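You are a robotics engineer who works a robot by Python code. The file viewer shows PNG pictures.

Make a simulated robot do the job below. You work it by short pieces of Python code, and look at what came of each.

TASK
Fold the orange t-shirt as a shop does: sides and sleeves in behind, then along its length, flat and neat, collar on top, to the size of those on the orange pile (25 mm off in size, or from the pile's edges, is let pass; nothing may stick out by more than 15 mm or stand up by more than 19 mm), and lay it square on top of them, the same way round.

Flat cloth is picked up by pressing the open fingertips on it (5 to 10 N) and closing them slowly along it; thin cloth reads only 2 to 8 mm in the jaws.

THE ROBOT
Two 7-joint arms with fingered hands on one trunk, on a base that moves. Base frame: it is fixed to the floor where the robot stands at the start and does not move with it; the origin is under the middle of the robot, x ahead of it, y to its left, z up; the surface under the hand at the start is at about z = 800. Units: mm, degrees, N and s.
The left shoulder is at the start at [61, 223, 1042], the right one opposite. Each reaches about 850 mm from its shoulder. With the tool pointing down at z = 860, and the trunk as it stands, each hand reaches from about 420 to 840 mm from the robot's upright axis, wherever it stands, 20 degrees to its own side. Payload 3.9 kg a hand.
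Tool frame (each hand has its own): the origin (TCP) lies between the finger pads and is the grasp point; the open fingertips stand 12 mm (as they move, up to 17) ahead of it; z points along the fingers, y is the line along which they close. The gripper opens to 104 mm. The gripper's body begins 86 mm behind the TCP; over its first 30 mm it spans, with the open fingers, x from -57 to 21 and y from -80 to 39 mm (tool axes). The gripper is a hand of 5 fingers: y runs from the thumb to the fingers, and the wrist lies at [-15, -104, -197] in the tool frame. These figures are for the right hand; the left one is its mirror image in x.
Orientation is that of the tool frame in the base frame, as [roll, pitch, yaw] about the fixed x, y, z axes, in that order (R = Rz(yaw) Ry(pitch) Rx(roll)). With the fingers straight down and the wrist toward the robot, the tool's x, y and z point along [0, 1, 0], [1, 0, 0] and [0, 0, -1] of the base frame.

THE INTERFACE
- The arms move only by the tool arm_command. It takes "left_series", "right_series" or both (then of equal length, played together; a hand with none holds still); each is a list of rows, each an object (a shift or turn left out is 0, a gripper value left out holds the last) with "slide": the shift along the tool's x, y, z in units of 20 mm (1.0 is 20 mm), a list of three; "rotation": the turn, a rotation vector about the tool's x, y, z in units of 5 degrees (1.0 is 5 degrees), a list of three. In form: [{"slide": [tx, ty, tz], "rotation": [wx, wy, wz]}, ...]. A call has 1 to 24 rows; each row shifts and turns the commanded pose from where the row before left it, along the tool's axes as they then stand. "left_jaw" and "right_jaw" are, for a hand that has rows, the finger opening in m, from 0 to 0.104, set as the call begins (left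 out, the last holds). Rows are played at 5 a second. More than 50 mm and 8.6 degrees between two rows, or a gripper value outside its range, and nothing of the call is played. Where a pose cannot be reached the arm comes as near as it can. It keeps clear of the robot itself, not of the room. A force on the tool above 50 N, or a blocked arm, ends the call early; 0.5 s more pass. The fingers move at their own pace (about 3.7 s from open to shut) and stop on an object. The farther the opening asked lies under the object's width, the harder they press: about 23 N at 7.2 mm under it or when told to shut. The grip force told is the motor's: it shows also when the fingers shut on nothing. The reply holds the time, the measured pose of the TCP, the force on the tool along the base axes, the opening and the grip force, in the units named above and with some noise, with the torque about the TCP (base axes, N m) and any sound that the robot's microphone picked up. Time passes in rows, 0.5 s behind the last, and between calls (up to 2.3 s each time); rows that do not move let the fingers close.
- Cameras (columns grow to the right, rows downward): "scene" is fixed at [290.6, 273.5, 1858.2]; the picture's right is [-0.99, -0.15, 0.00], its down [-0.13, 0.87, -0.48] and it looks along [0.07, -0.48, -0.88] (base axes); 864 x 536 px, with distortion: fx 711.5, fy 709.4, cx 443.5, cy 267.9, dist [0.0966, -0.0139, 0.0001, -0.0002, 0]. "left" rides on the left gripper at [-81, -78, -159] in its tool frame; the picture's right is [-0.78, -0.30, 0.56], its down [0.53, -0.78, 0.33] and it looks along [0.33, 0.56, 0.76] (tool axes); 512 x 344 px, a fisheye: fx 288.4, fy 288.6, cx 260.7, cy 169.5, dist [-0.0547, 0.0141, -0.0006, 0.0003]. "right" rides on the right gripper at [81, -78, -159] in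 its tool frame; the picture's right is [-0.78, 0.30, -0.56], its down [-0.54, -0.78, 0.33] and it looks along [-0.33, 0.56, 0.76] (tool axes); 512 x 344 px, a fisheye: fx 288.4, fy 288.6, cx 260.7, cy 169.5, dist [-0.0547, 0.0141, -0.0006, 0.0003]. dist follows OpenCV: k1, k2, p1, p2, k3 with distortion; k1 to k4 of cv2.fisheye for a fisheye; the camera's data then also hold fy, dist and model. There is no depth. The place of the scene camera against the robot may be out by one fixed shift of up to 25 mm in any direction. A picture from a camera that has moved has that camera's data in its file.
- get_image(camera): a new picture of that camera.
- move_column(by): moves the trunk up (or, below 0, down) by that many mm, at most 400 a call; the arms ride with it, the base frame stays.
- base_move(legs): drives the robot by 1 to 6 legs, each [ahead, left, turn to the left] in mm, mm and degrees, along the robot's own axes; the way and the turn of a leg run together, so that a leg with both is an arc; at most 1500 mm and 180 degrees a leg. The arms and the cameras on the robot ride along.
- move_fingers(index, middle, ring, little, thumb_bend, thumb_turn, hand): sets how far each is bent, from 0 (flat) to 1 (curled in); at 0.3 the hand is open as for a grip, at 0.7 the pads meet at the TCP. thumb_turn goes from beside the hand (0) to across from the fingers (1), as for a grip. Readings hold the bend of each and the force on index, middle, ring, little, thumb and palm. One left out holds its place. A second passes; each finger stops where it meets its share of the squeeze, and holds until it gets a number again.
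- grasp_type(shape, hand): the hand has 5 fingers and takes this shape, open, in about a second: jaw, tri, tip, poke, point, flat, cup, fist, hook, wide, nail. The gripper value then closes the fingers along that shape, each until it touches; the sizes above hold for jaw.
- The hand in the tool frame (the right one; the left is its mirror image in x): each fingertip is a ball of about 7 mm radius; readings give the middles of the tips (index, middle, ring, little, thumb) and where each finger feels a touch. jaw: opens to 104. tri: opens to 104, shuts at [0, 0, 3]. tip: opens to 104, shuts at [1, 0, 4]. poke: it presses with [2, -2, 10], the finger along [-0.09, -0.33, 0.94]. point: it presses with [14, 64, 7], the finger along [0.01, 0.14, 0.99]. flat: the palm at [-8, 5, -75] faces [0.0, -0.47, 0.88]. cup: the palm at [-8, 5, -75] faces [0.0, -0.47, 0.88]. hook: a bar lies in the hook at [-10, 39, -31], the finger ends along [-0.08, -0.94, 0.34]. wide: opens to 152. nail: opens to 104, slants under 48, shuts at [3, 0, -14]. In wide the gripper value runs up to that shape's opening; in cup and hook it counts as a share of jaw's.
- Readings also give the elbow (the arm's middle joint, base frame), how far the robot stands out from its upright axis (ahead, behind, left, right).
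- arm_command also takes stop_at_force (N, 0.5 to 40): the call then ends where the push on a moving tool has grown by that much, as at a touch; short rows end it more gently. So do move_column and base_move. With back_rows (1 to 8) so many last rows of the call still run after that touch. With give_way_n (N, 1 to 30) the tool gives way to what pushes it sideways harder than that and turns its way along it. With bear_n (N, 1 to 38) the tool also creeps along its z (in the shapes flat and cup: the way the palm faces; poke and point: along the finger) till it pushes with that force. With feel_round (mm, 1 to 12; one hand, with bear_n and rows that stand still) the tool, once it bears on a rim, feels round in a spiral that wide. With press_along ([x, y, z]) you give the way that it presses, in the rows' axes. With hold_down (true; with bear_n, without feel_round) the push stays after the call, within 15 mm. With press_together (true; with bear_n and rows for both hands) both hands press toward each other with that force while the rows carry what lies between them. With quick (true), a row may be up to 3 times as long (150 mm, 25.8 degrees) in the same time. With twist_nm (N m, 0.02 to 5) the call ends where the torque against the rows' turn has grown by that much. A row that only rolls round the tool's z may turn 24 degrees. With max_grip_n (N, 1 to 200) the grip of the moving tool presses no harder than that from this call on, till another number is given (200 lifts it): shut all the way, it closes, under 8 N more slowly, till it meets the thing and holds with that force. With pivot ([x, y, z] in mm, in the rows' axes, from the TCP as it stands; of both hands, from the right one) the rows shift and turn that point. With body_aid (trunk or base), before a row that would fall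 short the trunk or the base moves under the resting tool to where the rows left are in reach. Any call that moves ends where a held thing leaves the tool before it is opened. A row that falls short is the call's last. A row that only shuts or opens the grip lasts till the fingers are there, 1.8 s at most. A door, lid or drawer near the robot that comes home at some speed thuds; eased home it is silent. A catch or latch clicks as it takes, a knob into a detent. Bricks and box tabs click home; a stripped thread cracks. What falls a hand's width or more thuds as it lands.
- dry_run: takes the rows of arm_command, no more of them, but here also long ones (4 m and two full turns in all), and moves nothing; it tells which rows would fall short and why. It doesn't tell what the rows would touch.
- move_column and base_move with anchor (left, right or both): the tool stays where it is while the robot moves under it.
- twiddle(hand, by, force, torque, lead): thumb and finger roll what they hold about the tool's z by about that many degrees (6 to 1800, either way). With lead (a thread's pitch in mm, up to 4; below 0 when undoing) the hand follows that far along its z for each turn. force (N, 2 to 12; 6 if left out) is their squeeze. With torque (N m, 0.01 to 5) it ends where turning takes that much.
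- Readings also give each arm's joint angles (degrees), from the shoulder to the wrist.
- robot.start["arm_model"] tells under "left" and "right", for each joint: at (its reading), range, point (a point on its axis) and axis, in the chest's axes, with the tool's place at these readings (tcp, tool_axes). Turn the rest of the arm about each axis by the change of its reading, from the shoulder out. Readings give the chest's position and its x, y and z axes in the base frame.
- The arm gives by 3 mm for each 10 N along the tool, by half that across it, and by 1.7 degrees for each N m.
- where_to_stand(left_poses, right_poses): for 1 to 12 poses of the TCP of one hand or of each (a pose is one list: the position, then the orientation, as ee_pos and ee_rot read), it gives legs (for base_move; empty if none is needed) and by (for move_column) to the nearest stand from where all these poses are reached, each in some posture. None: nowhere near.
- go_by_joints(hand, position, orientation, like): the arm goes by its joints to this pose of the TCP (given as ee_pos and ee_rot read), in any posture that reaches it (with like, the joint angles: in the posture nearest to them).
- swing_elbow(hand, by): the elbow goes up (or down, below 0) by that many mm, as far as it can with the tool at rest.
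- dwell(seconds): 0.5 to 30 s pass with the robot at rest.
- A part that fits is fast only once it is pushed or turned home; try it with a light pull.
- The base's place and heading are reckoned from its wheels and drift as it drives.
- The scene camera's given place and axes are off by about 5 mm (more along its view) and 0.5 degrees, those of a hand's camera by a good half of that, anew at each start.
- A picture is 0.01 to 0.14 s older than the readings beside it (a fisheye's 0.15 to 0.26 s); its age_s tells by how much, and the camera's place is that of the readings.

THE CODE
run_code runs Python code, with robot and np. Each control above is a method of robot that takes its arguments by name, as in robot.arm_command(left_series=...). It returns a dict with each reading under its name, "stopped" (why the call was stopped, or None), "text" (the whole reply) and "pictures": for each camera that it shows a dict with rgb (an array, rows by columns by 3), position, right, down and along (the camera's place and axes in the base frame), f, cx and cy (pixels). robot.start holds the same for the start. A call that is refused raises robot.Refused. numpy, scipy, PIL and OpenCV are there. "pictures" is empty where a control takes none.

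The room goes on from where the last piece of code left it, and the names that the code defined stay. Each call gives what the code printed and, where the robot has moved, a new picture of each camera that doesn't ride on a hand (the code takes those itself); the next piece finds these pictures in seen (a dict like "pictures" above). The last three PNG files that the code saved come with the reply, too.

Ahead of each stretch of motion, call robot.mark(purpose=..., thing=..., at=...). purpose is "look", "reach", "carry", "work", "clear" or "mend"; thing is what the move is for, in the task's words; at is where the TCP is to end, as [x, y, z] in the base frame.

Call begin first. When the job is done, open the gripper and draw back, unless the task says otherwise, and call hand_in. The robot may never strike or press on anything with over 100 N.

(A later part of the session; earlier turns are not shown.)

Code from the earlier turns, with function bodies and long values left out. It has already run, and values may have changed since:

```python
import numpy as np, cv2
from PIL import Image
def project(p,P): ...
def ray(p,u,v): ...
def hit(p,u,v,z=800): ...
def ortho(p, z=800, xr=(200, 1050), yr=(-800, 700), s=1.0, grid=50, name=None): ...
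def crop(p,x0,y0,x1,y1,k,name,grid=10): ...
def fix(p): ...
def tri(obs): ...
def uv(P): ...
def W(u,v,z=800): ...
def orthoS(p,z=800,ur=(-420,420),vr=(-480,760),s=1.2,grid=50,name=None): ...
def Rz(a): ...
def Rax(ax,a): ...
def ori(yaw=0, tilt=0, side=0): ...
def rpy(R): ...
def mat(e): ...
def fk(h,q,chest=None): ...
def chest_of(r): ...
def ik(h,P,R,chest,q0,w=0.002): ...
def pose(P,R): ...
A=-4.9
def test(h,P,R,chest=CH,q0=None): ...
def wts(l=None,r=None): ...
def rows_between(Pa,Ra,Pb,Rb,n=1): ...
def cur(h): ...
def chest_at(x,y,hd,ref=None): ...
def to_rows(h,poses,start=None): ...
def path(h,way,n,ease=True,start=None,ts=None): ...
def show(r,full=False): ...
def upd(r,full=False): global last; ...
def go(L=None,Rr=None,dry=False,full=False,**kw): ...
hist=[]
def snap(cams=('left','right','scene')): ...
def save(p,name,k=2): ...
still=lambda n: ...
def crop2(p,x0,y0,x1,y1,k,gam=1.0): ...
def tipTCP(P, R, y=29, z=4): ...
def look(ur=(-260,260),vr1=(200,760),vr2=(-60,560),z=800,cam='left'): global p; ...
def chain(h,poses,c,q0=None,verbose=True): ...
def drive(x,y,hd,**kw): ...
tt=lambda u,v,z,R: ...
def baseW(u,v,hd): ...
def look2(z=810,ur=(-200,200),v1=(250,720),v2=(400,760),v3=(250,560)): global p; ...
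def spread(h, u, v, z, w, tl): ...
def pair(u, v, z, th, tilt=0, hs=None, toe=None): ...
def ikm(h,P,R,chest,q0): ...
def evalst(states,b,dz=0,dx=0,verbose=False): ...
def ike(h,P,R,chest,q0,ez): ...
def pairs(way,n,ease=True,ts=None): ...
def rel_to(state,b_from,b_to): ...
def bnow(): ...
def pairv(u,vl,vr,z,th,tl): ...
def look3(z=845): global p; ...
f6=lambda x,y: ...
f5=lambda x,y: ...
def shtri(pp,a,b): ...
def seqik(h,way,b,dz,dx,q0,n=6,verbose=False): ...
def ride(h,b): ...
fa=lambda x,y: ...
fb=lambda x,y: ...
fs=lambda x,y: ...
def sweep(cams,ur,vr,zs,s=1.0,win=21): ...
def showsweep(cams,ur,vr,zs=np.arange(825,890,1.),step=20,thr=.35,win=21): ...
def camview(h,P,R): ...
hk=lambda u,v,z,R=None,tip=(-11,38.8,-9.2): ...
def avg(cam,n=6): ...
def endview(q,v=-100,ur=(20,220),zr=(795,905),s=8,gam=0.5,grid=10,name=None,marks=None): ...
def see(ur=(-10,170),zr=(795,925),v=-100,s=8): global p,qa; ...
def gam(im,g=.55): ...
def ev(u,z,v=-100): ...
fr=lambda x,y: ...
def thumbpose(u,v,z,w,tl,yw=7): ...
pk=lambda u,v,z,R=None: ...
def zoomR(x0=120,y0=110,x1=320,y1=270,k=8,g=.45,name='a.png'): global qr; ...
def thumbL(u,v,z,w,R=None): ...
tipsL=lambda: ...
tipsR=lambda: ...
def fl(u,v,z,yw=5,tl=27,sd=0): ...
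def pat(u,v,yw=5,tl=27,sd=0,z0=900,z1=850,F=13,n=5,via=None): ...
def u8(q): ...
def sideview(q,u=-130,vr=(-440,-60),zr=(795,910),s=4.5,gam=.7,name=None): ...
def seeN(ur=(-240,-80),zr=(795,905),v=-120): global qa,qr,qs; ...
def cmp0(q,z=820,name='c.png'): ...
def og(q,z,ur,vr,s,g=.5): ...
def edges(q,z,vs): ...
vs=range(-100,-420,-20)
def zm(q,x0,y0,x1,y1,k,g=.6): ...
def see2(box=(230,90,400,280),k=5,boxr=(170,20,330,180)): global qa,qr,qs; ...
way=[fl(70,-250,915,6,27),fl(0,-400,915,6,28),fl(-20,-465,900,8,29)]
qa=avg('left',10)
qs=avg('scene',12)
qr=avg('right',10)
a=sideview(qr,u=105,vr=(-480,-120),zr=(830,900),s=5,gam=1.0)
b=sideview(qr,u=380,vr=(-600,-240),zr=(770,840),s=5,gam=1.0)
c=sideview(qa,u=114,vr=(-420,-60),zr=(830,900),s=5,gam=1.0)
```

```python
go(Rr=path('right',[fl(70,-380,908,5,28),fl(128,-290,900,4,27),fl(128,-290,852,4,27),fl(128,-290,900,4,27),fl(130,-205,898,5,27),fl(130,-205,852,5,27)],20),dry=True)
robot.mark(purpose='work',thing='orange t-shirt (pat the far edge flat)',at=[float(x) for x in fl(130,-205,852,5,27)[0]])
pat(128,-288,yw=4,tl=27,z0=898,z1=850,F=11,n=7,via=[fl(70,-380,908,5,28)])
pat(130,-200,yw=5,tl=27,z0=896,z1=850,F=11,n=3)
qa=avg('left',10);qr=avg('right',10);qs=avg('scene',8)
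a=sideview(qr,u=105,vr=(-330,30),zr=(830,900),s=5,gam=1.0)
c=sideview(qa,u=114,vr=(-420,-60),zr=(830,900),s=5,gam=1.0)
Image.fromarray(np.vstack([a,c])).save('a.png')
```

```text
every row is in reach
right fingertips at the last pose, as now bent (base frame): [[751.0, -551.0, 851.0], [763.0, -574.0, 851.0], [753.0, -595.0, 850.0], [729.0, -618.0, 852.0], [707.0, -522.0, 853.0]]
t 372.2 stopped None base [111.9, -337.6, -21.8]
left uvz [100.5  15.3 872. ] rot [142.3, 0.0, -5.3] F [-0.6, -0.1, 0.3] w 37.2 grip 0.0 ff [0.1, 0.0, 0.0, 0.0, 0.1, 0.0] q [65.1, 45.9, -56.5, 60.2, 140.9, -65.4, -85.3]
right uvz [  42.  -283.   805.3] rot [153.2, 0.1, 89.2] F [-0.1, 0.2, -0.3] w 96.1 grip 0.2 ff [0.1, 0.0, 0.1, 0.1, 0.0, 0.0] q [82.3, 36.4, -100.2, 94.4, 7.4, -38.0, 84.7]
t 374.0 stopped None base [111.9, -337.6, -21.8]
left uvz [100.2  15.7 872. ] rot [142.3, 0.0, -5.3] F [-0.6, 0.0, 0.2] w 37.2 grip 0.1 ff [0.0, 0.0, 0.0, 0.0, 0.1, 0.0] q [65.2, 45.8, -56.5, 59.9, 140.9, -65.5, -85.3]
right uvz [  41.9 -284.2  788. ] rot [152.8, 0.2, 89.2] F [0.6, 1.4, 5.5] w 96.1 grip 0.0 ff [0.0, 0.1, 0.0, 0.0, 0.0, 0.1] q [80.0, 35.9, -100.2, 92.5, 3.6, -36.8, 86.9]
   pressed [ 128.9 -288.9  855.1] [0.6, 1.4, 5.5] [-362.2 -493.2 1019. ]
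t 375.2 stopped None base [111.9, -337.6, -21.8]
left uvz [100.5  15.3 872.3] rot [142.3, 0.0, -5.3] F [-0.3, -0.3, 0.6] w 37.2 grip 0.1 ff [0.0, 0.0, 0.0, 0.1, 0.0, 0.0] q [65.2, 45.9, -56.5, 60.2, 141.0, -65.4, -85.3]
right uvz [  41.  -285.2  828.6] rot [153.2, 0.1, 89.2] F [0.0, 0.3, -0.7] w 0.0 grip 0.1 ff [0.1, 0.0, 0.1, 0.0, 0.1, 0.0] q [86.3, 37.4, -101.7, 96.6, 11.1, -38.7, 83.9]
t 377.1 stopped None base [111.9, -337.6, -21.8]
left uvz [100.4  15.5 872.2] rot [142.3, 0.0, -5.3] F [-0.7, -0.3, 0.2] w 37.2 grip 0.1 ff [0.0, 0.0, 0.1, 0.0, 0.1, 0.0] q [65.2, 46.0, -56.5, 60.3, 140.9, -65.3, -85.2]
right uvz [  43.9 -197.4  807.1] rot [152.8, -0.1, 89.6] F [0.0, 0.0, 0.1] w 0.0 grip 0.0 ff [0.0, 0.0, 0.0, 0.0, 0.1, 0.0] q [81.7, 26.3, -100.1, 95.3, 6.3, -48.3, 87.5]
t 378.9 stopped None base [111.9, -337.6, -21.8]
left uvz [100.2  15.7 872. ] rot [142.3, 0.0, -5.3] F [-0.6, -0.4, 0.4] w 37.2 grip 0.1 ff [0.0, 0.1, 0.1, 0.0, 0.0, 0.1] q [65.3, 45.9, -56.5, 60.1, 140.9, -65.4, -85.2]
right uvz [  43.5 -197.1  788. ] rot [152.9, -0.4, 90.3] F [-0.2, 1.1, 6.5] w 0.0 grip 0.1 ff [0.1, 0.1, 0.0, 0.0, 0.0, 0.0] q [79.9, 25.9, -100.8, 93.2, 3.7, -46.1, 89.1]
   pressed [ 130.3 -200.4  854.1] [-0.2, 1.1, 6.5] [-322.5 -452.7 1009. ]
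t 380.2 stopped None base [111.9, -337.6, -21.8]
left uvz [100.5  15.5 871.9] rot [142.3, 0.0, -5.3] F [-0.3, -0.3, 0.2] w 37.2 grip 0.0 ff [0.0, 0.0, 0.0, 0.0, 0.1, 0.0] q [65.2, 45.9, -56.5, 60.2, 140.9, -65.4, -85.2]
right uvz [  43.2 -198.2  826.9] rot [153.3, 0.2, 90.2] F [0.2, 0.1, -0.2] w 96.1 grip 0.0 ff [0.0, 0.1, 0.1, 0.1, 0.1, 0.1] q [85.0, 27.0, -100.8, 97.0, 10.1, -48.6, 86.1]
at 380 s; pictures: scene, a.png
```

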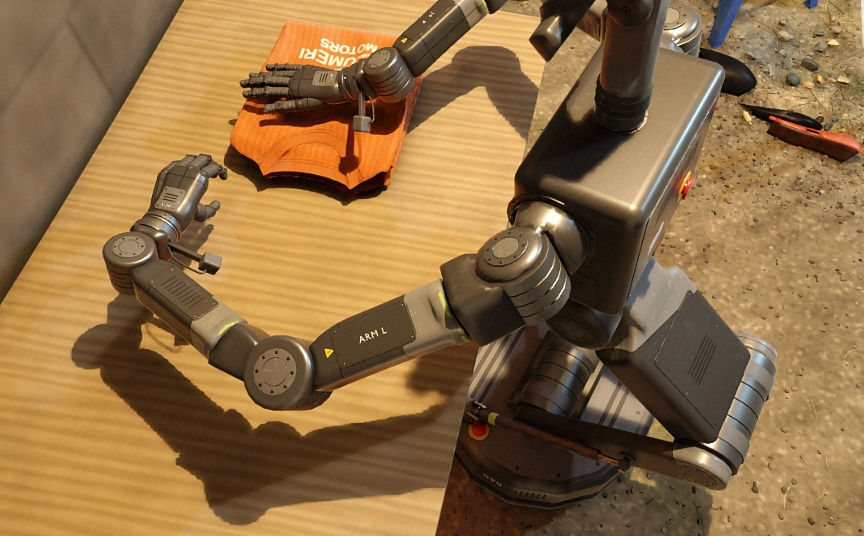

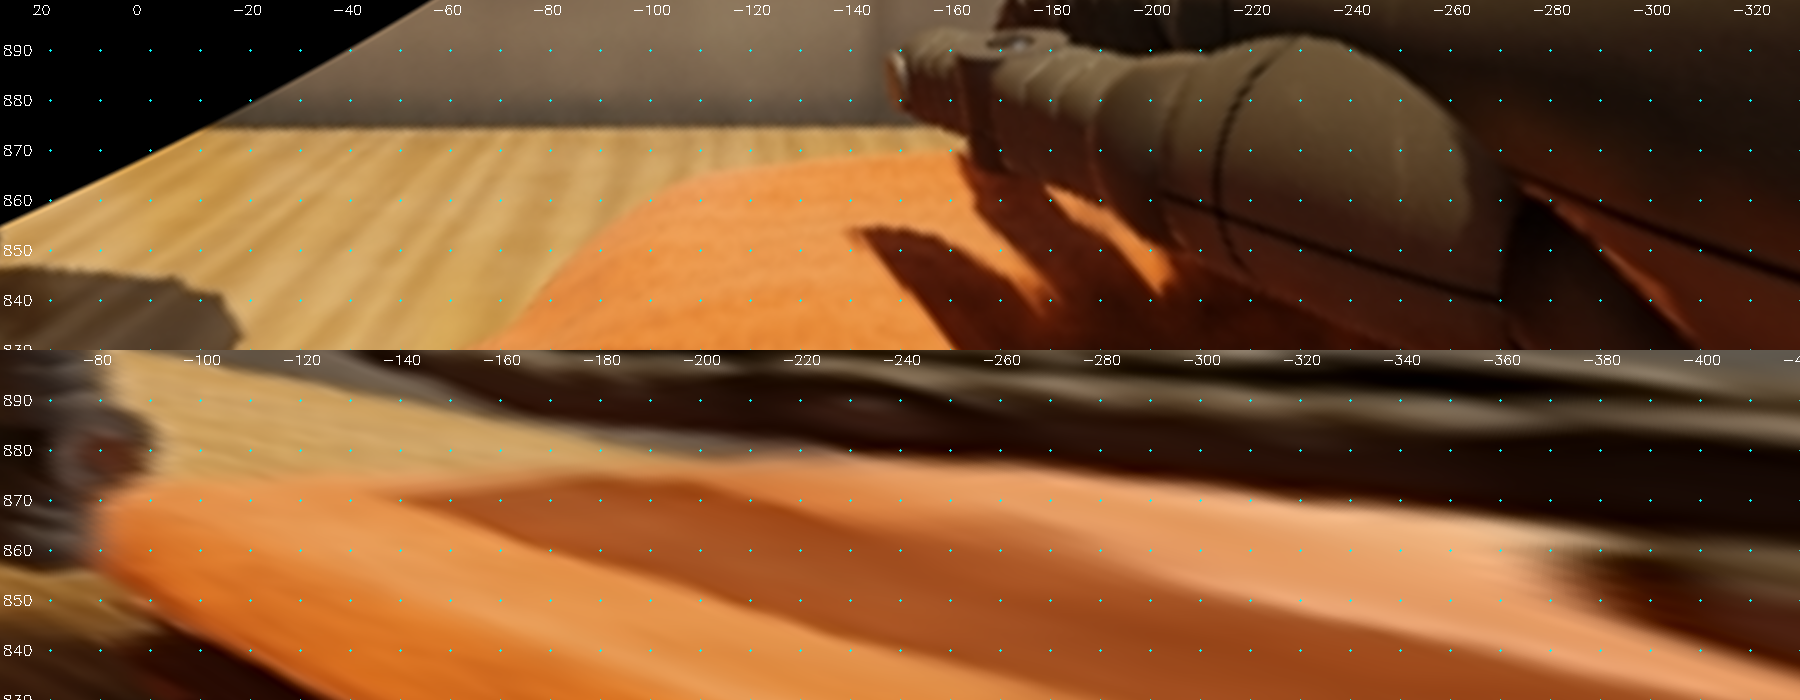

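```python
way=[fl(90,-290,912,5,27),fl(10,-420,910,7,28),fl(-20,-465,900,8,29)]
robot.mark(purpose='clear',thing='orange t-shirt',at=[float(x) for x in way[-1][0]])
go(Rr=path('right',way,10))
qa=avg('left',10);qs=avg('scene',12);qr=avg('right',10)
a=sideview(qr,u=105,vr=(-480,-120),zr=(830,900),s=5,gam=1.0)
c=sideview(qa,u=114,vr=(-420,-60),zr=(830,900),s=5,gam=1.0)
Image.fromarray(np.vstack([a,c])).save('a.png')
Image.fromarray(og(qs,858,(-200,160),(-430,-20),3,.9)).save('b.png')
print(edges(qs,858,vs).T)
```

```text
t 383.3 stopped None base [111.9, -337.6, -21.8]
left uvz [ 99.9  14.3 872.3] rot [142.3, 0.0, -5.4] F [-0.3, -0.6, 0.2] w 37.2 grip 0.1 ff [0.0, 0.0, 0.0, 0.0, 0.0, 0.0] q [65.2, 45.7, -56.5, 59.8, 140.9, -65.5, -85.4]
right uvz [-104.6 -467.3  831.4] rot [151.2, 0.1, 93.1] F [0.0, 0.1, -0.6] w 96.1 grip 0.0 ff [0.1, 0.0, 0.1, 0.0, 0.0, 0.1] q [81.9, 75.2, -100.3, 107.6, 5.5, -9.5, 76.9]
[[-100.   -120.   -140.   -160.   -180.   -200.   -220.   -240.   -260.
  -280.   -300.   -320.   -340.   -360.   -380.   -400.  ]
 [ 124.75  128.75  129.5   130.    130.25  129.5   131.25  130.25  129.
   129.5   127.75  126.25  125.5   125.5   126.    115.5 ]
 [-173.5  -173.25 -172.25 -172.25 -172.   -172.   -171.5  -170.75 -171.
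  -170.75 -169.75 -169.25 -169.25 -167.75 -151.   -146.25]]
at 383 s; pictures: scene, a.png, b.png
```

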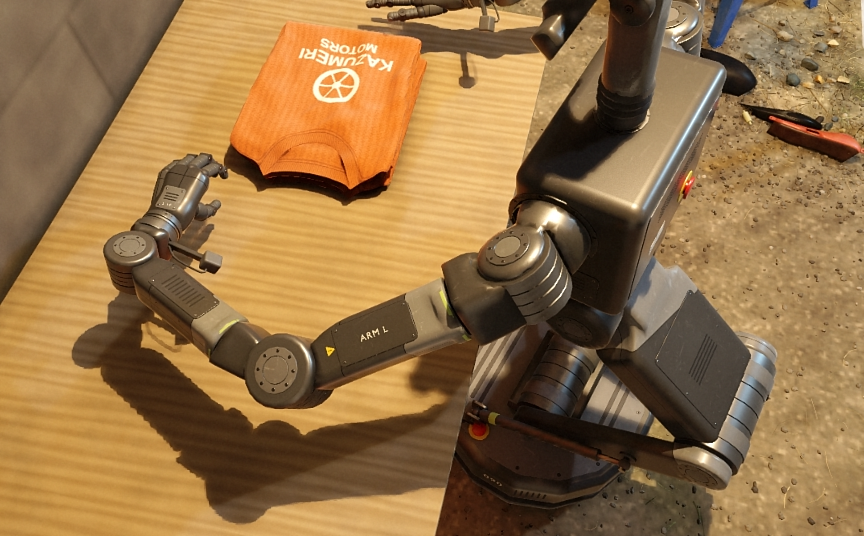

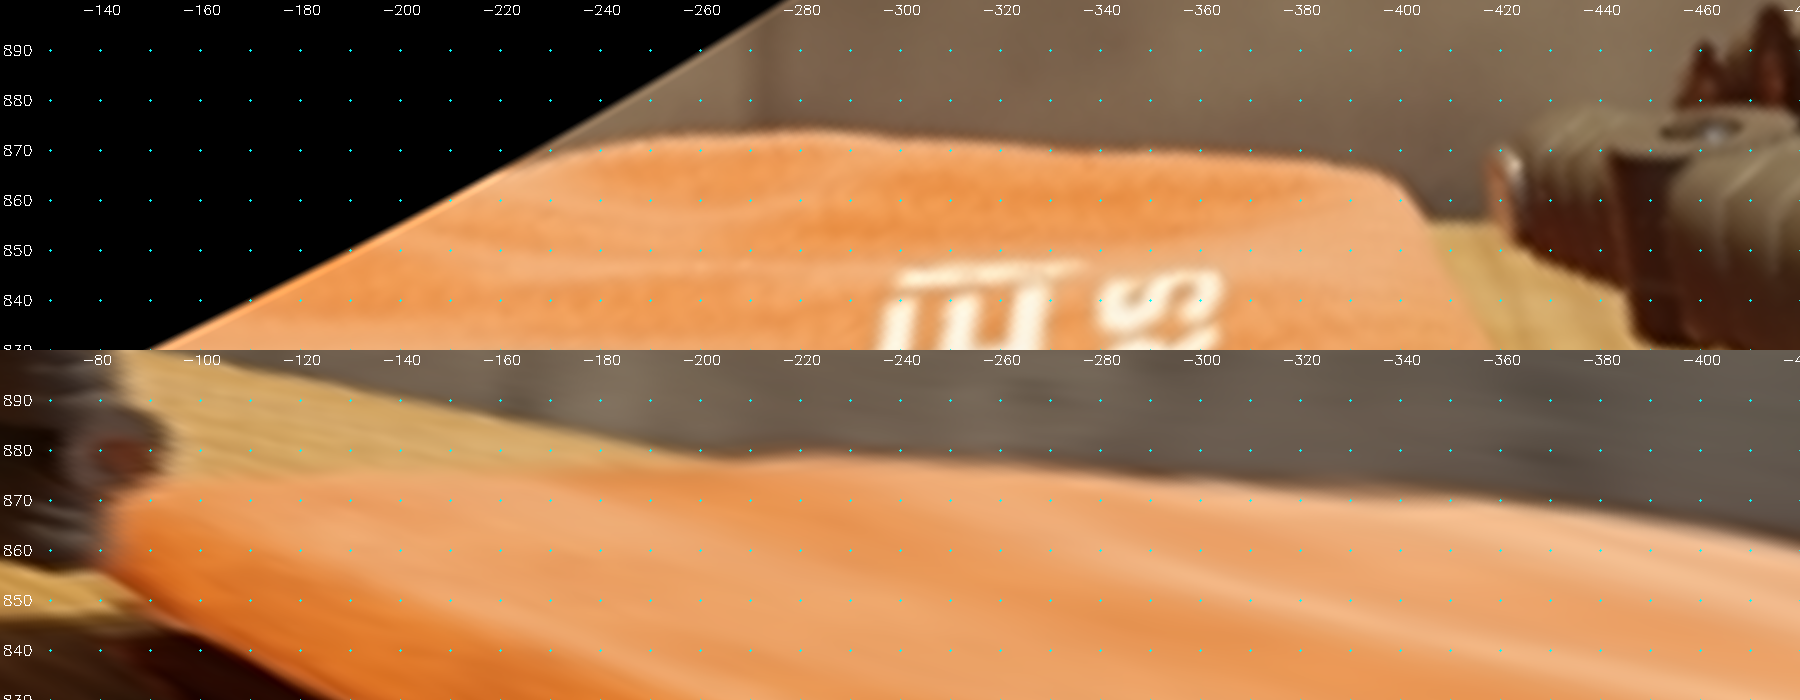

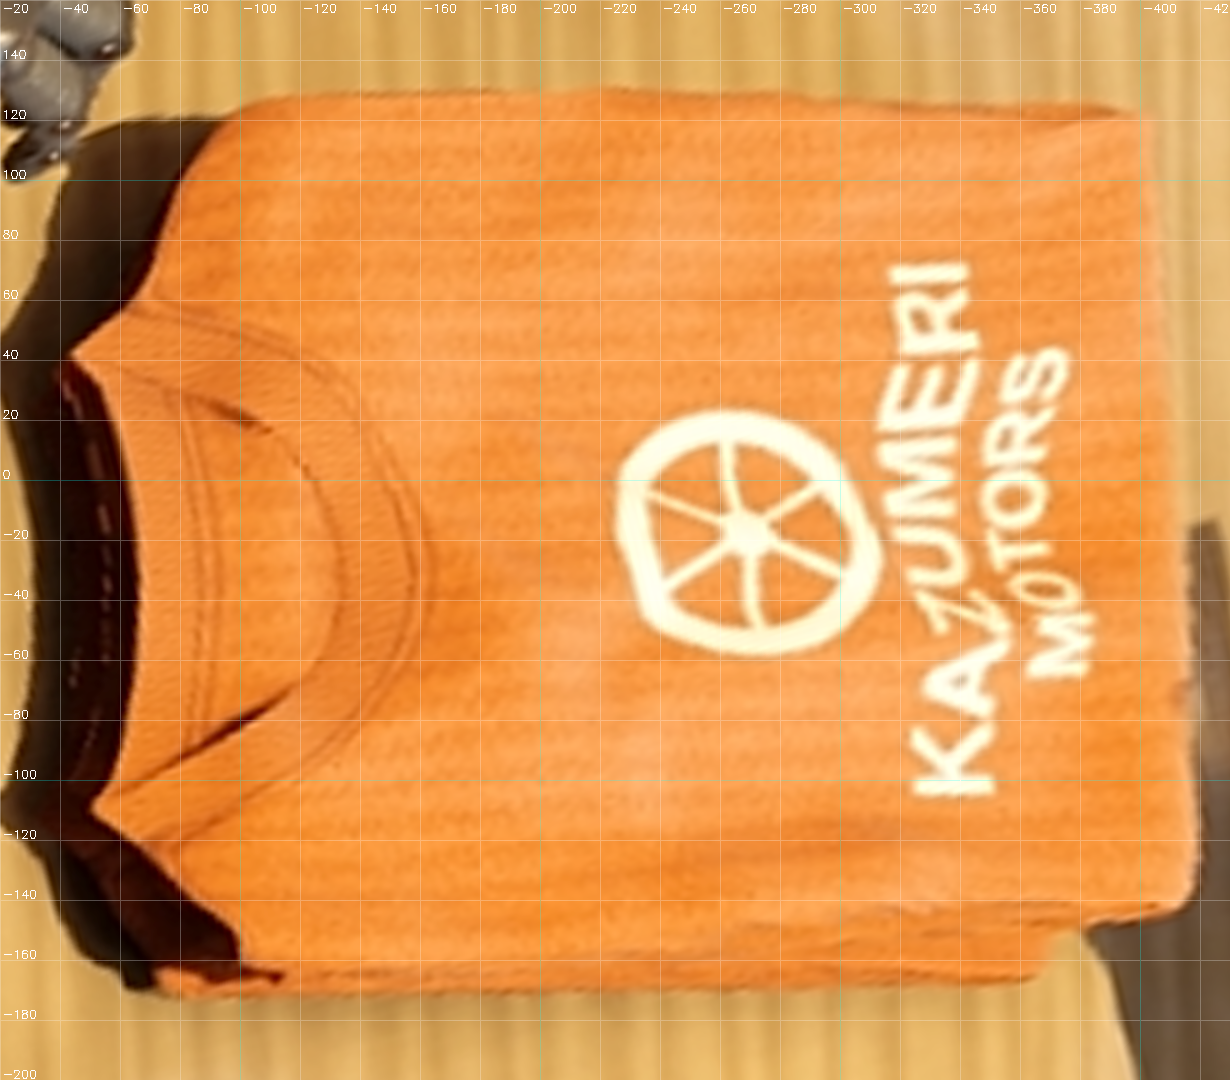

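```python
b0=bnow()
robot.mark(purpose='clear',thing='orange t-shirt on the pile',at=[float(x) for x in W(-95,30,872)])
drive(*baseW(b0[0]-200,b0[1]+15,b0[2]))
qa=avg('left',10);qs=avg('scene',12);qr=avg('right',10)
print(uv(qa['position']),uv(qr['position']))
endview(qa,v=-120,name='a.png',zr=(795,915),ur=(-220,-60),s=8,gam=.6)
a=sideview(qr,u=-145,vr=(-440,-80),zr=(795,915),s=5,gam=1.0);c=sideview(qr,u=118,vr=(-440,-80),zr=(830,900),s=5,gam=1.0)
Image.fromarray(np.vstack([a,c])).save('b.png')
```

```text
t 385.6 stopped None base [-79.9, -303.4, -21.7]
left uvz [-96.4  29.8 871.8] rot [142.3, 0.0, -5.3] F [-0.6, -0.4, 0.4] w 37.2 grip 0.1 ff [0.0, 0.0, 0.0, 0.0, 0.0, 0.0] q [65.2, 45.7, -56.5, 59.7, 140.9, -65.6, -85.4]
right uvz [-300.7 -451.6  830.8] rot [150.9, -0.1, 93.0] F [0.2, 0.2, -0.5] w 96.1 grip 0.1 ff [0.0, 0.0, 0.0, 0.0, 0.0, 0.0] q [80.6, 75.1, -99.0, 107.5, 4.5, -9.4, 77.7]
[-176.   189.8  951.5] [-456.3 -391.8  931.5]
at 386 s; pictures: scene, a.png, b.png
```

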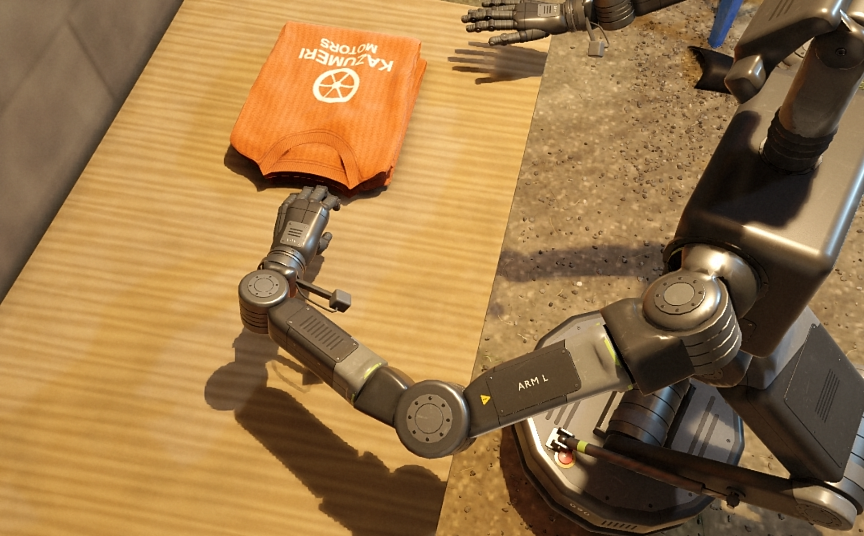

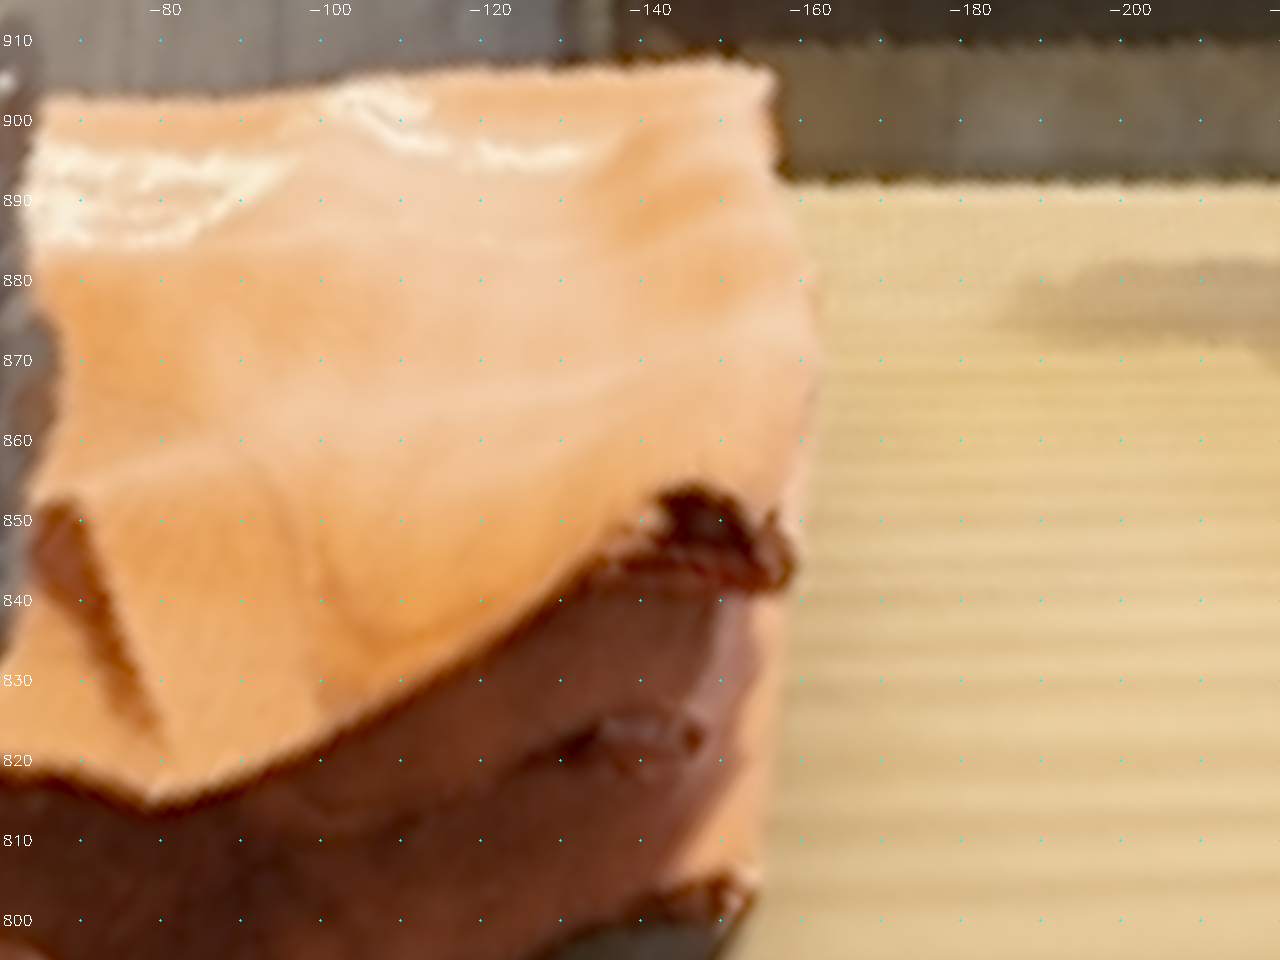

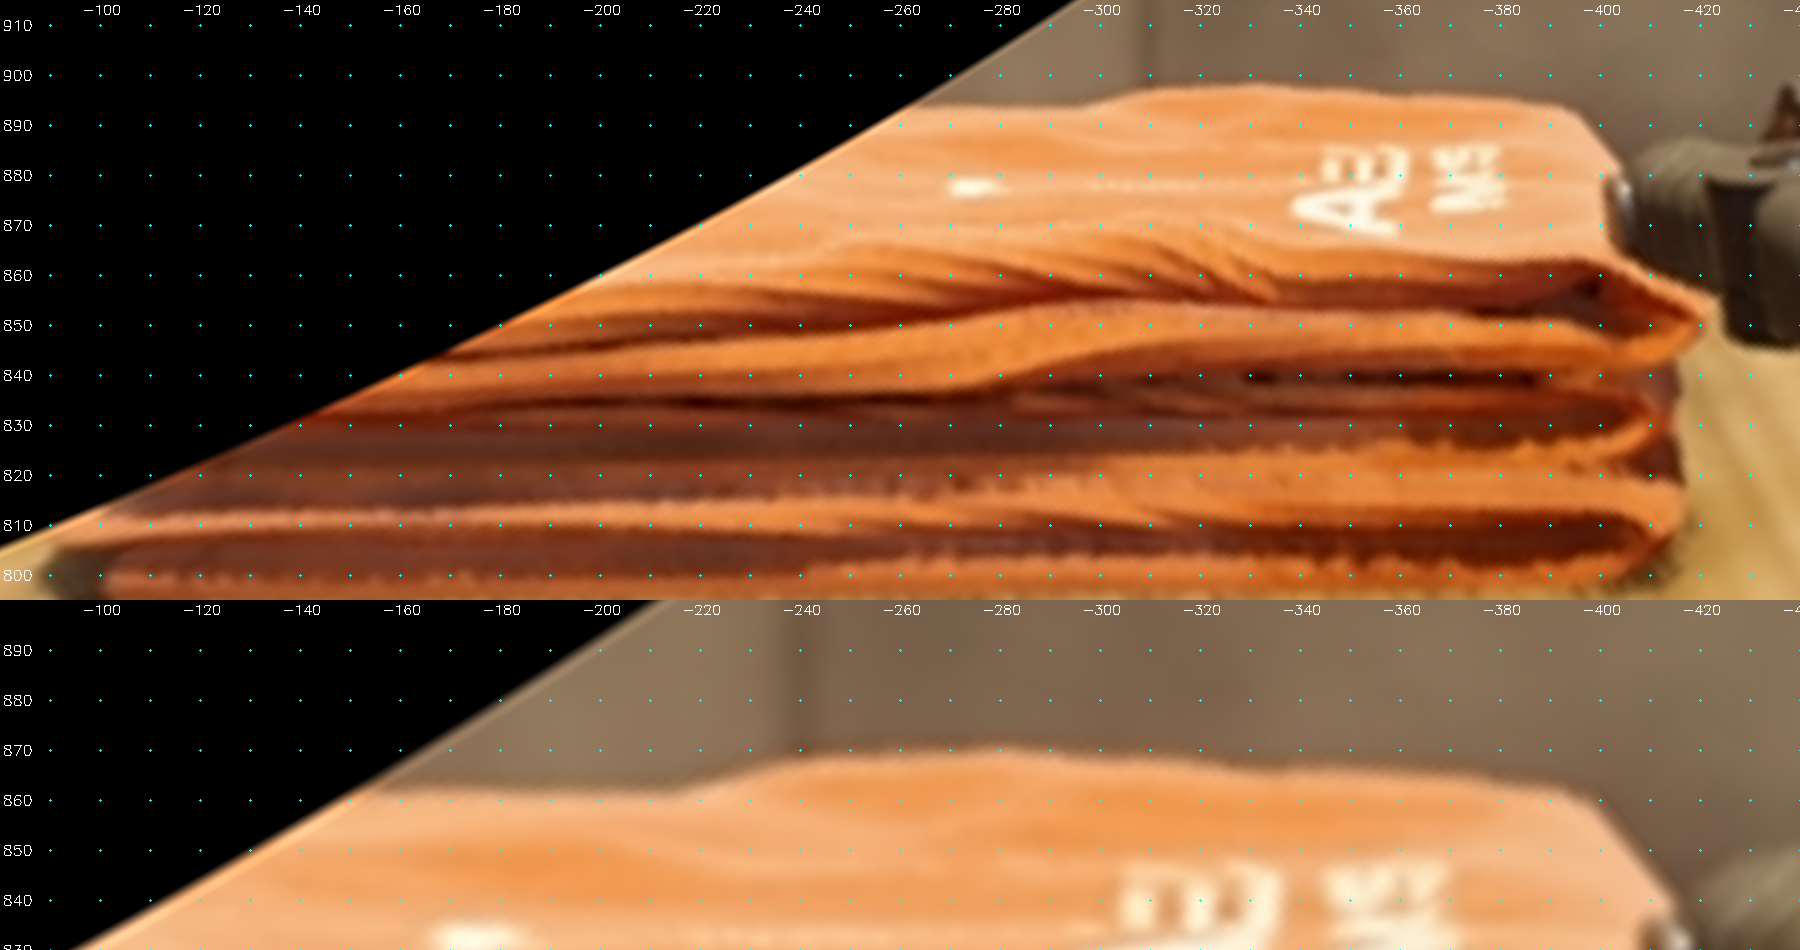

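```python
Lp=path('left',[(W(-190,130,965),ori(A-70,35))],9)
Rp=path('right',[fl(-250,-480,960,8,25)],9)
go(L=Lp,Rr=Rp,dry=True)
robot.mark(purpose='clear',thing='orange t-shirt on the pile',at=[float(x) for x in W(-190,130,965)])
go(L=Lp,Rr=Rp,left_jaw=0.104)
qs=avg('scene',12)
a=orthoS(u8(hist[0]['scene']),z=832,ur=(-190,150),vr=(-440,-30),s=2.3,grid=20);b=orthoS(u8(qs),z=855,ur=(-190,150),vr=(-440,-30),s=2.3,grid=20)
Image.fromarray(np.hstack([a,b])).save('a.png')
Image.fromarray(np.hstack([hist[0]['scene']['rgb'],u8(qs)['rgb']])).save('b.png')
print(tipsL(),tipsR())
```

```text
every row is in reach
left fingertips at the last pose, as now bent (base frame): [[473.0, -236.0, 976.0], [489.0, -231.0, 977.0], [505.0, -225.0, 979.0], [517.0, -217.0, 991.0], [467.0, -193.0, 948.0]]
right fingertips at the last pose, as now bent (base frame): [[348.0, -794.0, 960.0], [360.0, -817.0, 960.0], [351.0, -838.0, 956.0], [328.0, -862.0, 962.0], [301.0, -769.0, 964.0]]
t 388.6 stopped None base [-79.9, -303.4, -21.7]
left uvz [-189.7  130.6  965.2] rot [145.1, -0.3, 15.1] F [-0.6, -0.1, 0.3] w 103.0 grip 0.0 ff [0.1, 0.1, 0.0, 0.0, 0.1, 0.0] q [56.5, 84.8, -53.6, 106.8, 146.6, -35.3, -66.7]
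right uvz [-339.4 -482.1  897.8] rot [154.9, 0.3, 93.0] F [-0.2, 0.3, -0.7] w 96.1 grip 0.0 ff [0.1, 0.0, 0.0, 0.0, 0.0, 0.0] q [134.7, 81.5, -145.1, 112.1, 72.5, -10.9, 17.2]
[array([-178.2,   82.3,  995.9]), array([-162.6,   85.9,  995.2]), array([-146.7,   93.9,  999.3]), array([-137.2,  111.3, 1011.7]), array([-205.7,  175.2,  930.3])] [array([-265.9, -459.4,  960.3]), array([-251.7, -480.6,  961.6]), array([-258.4, -502.8,  955.7]), array([-278.5, -528.8,  963. ]), array([-313.6, -437.8,  964.5])]
at 389 s; pictures: scene, a.png, b.png
```

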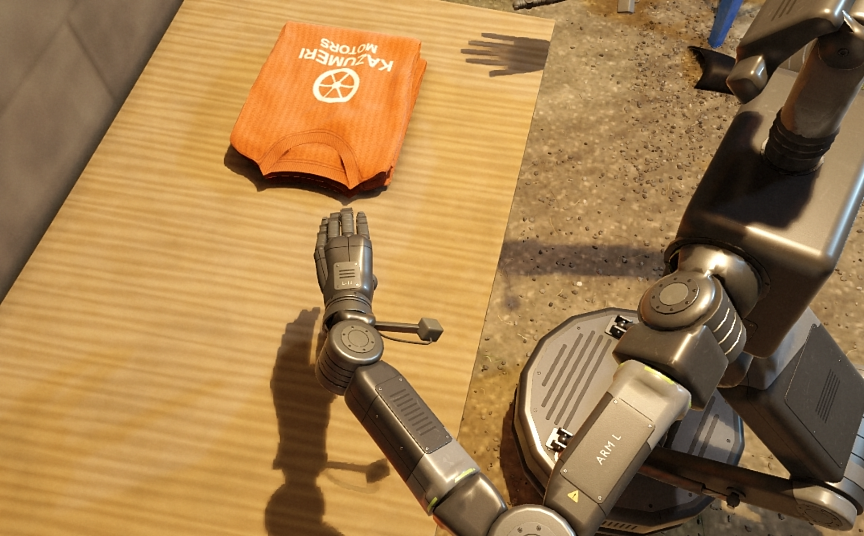

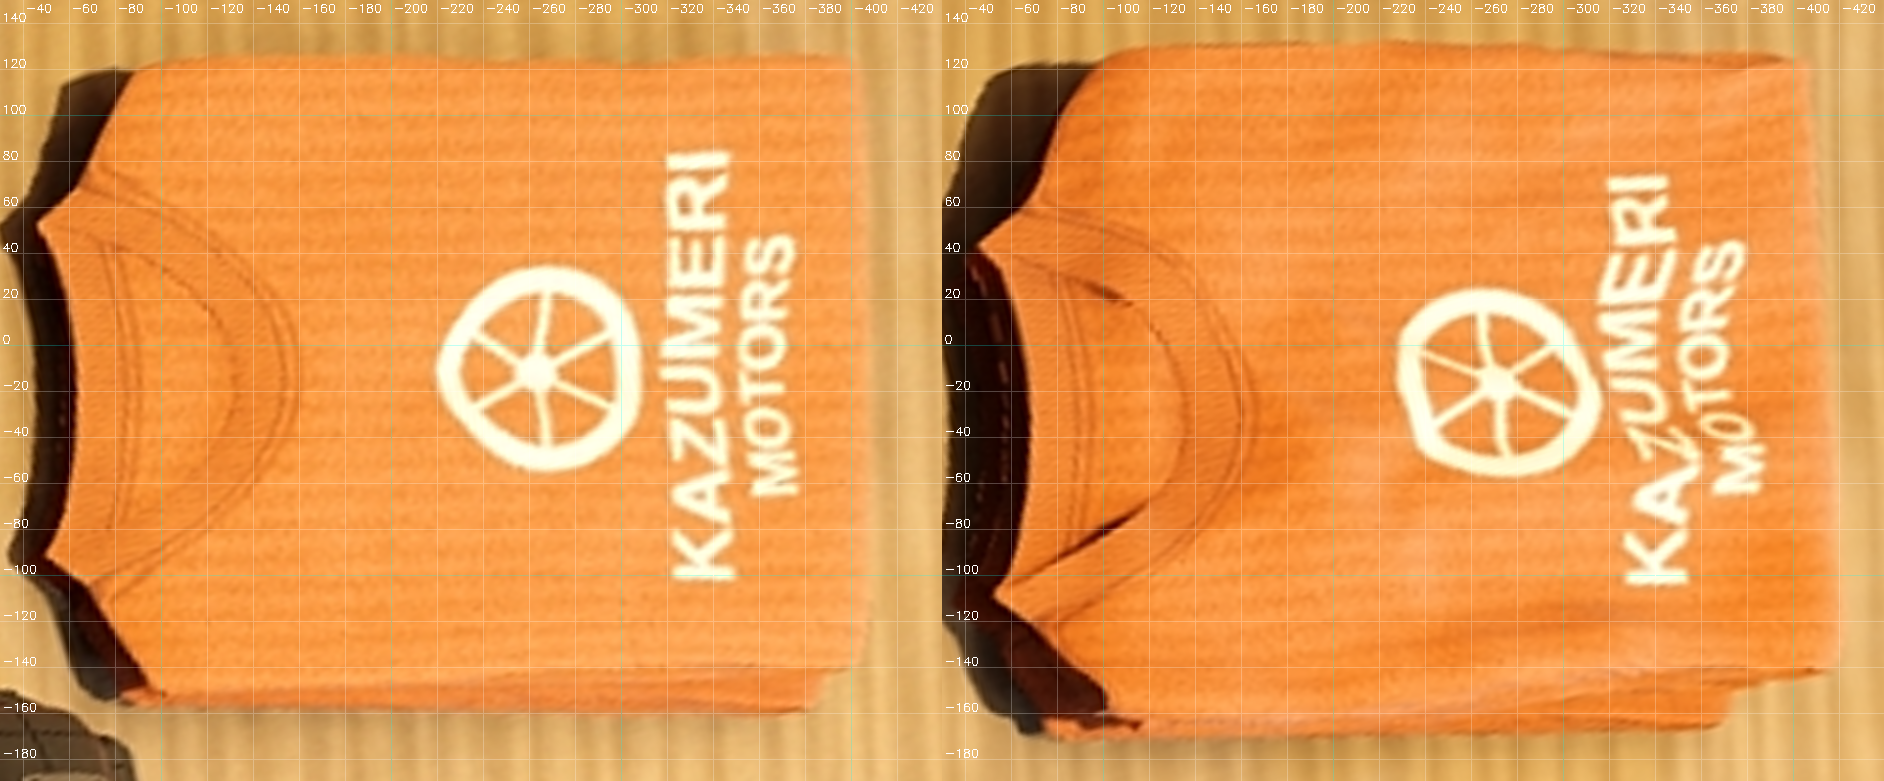

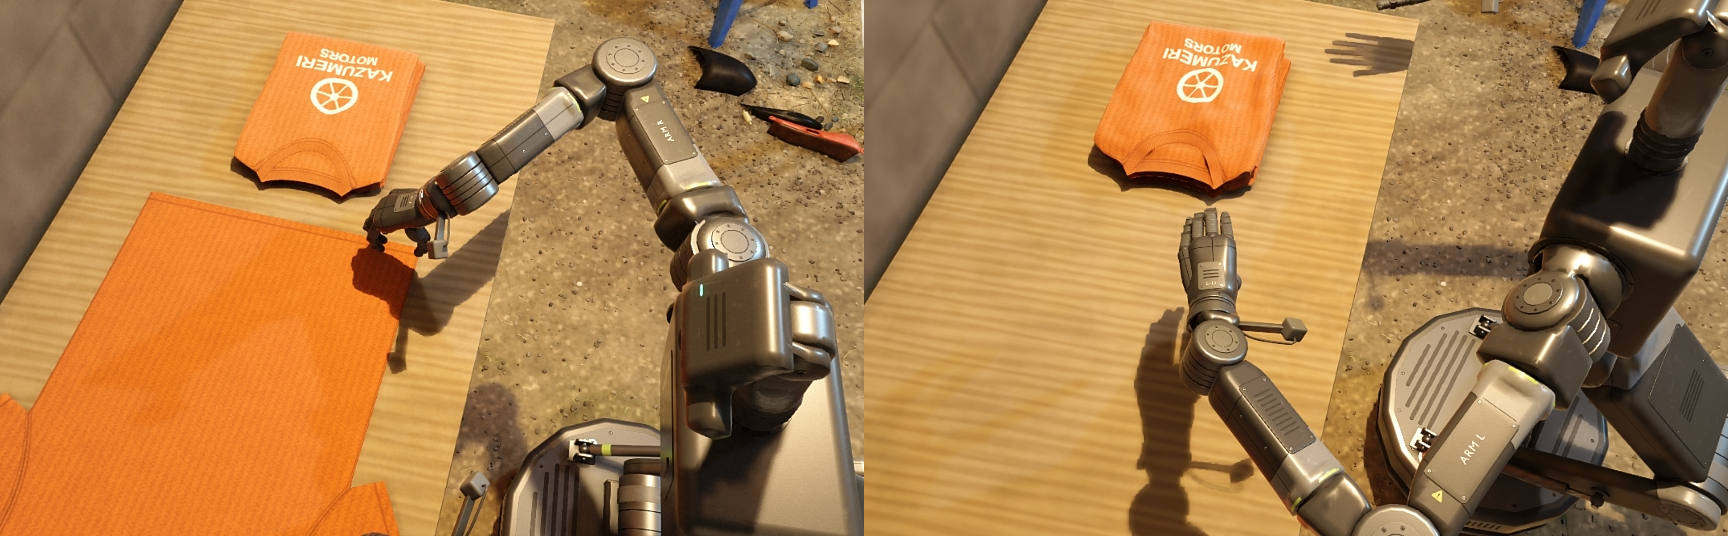

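Request:
hand_in()

```text
Handed in.
```

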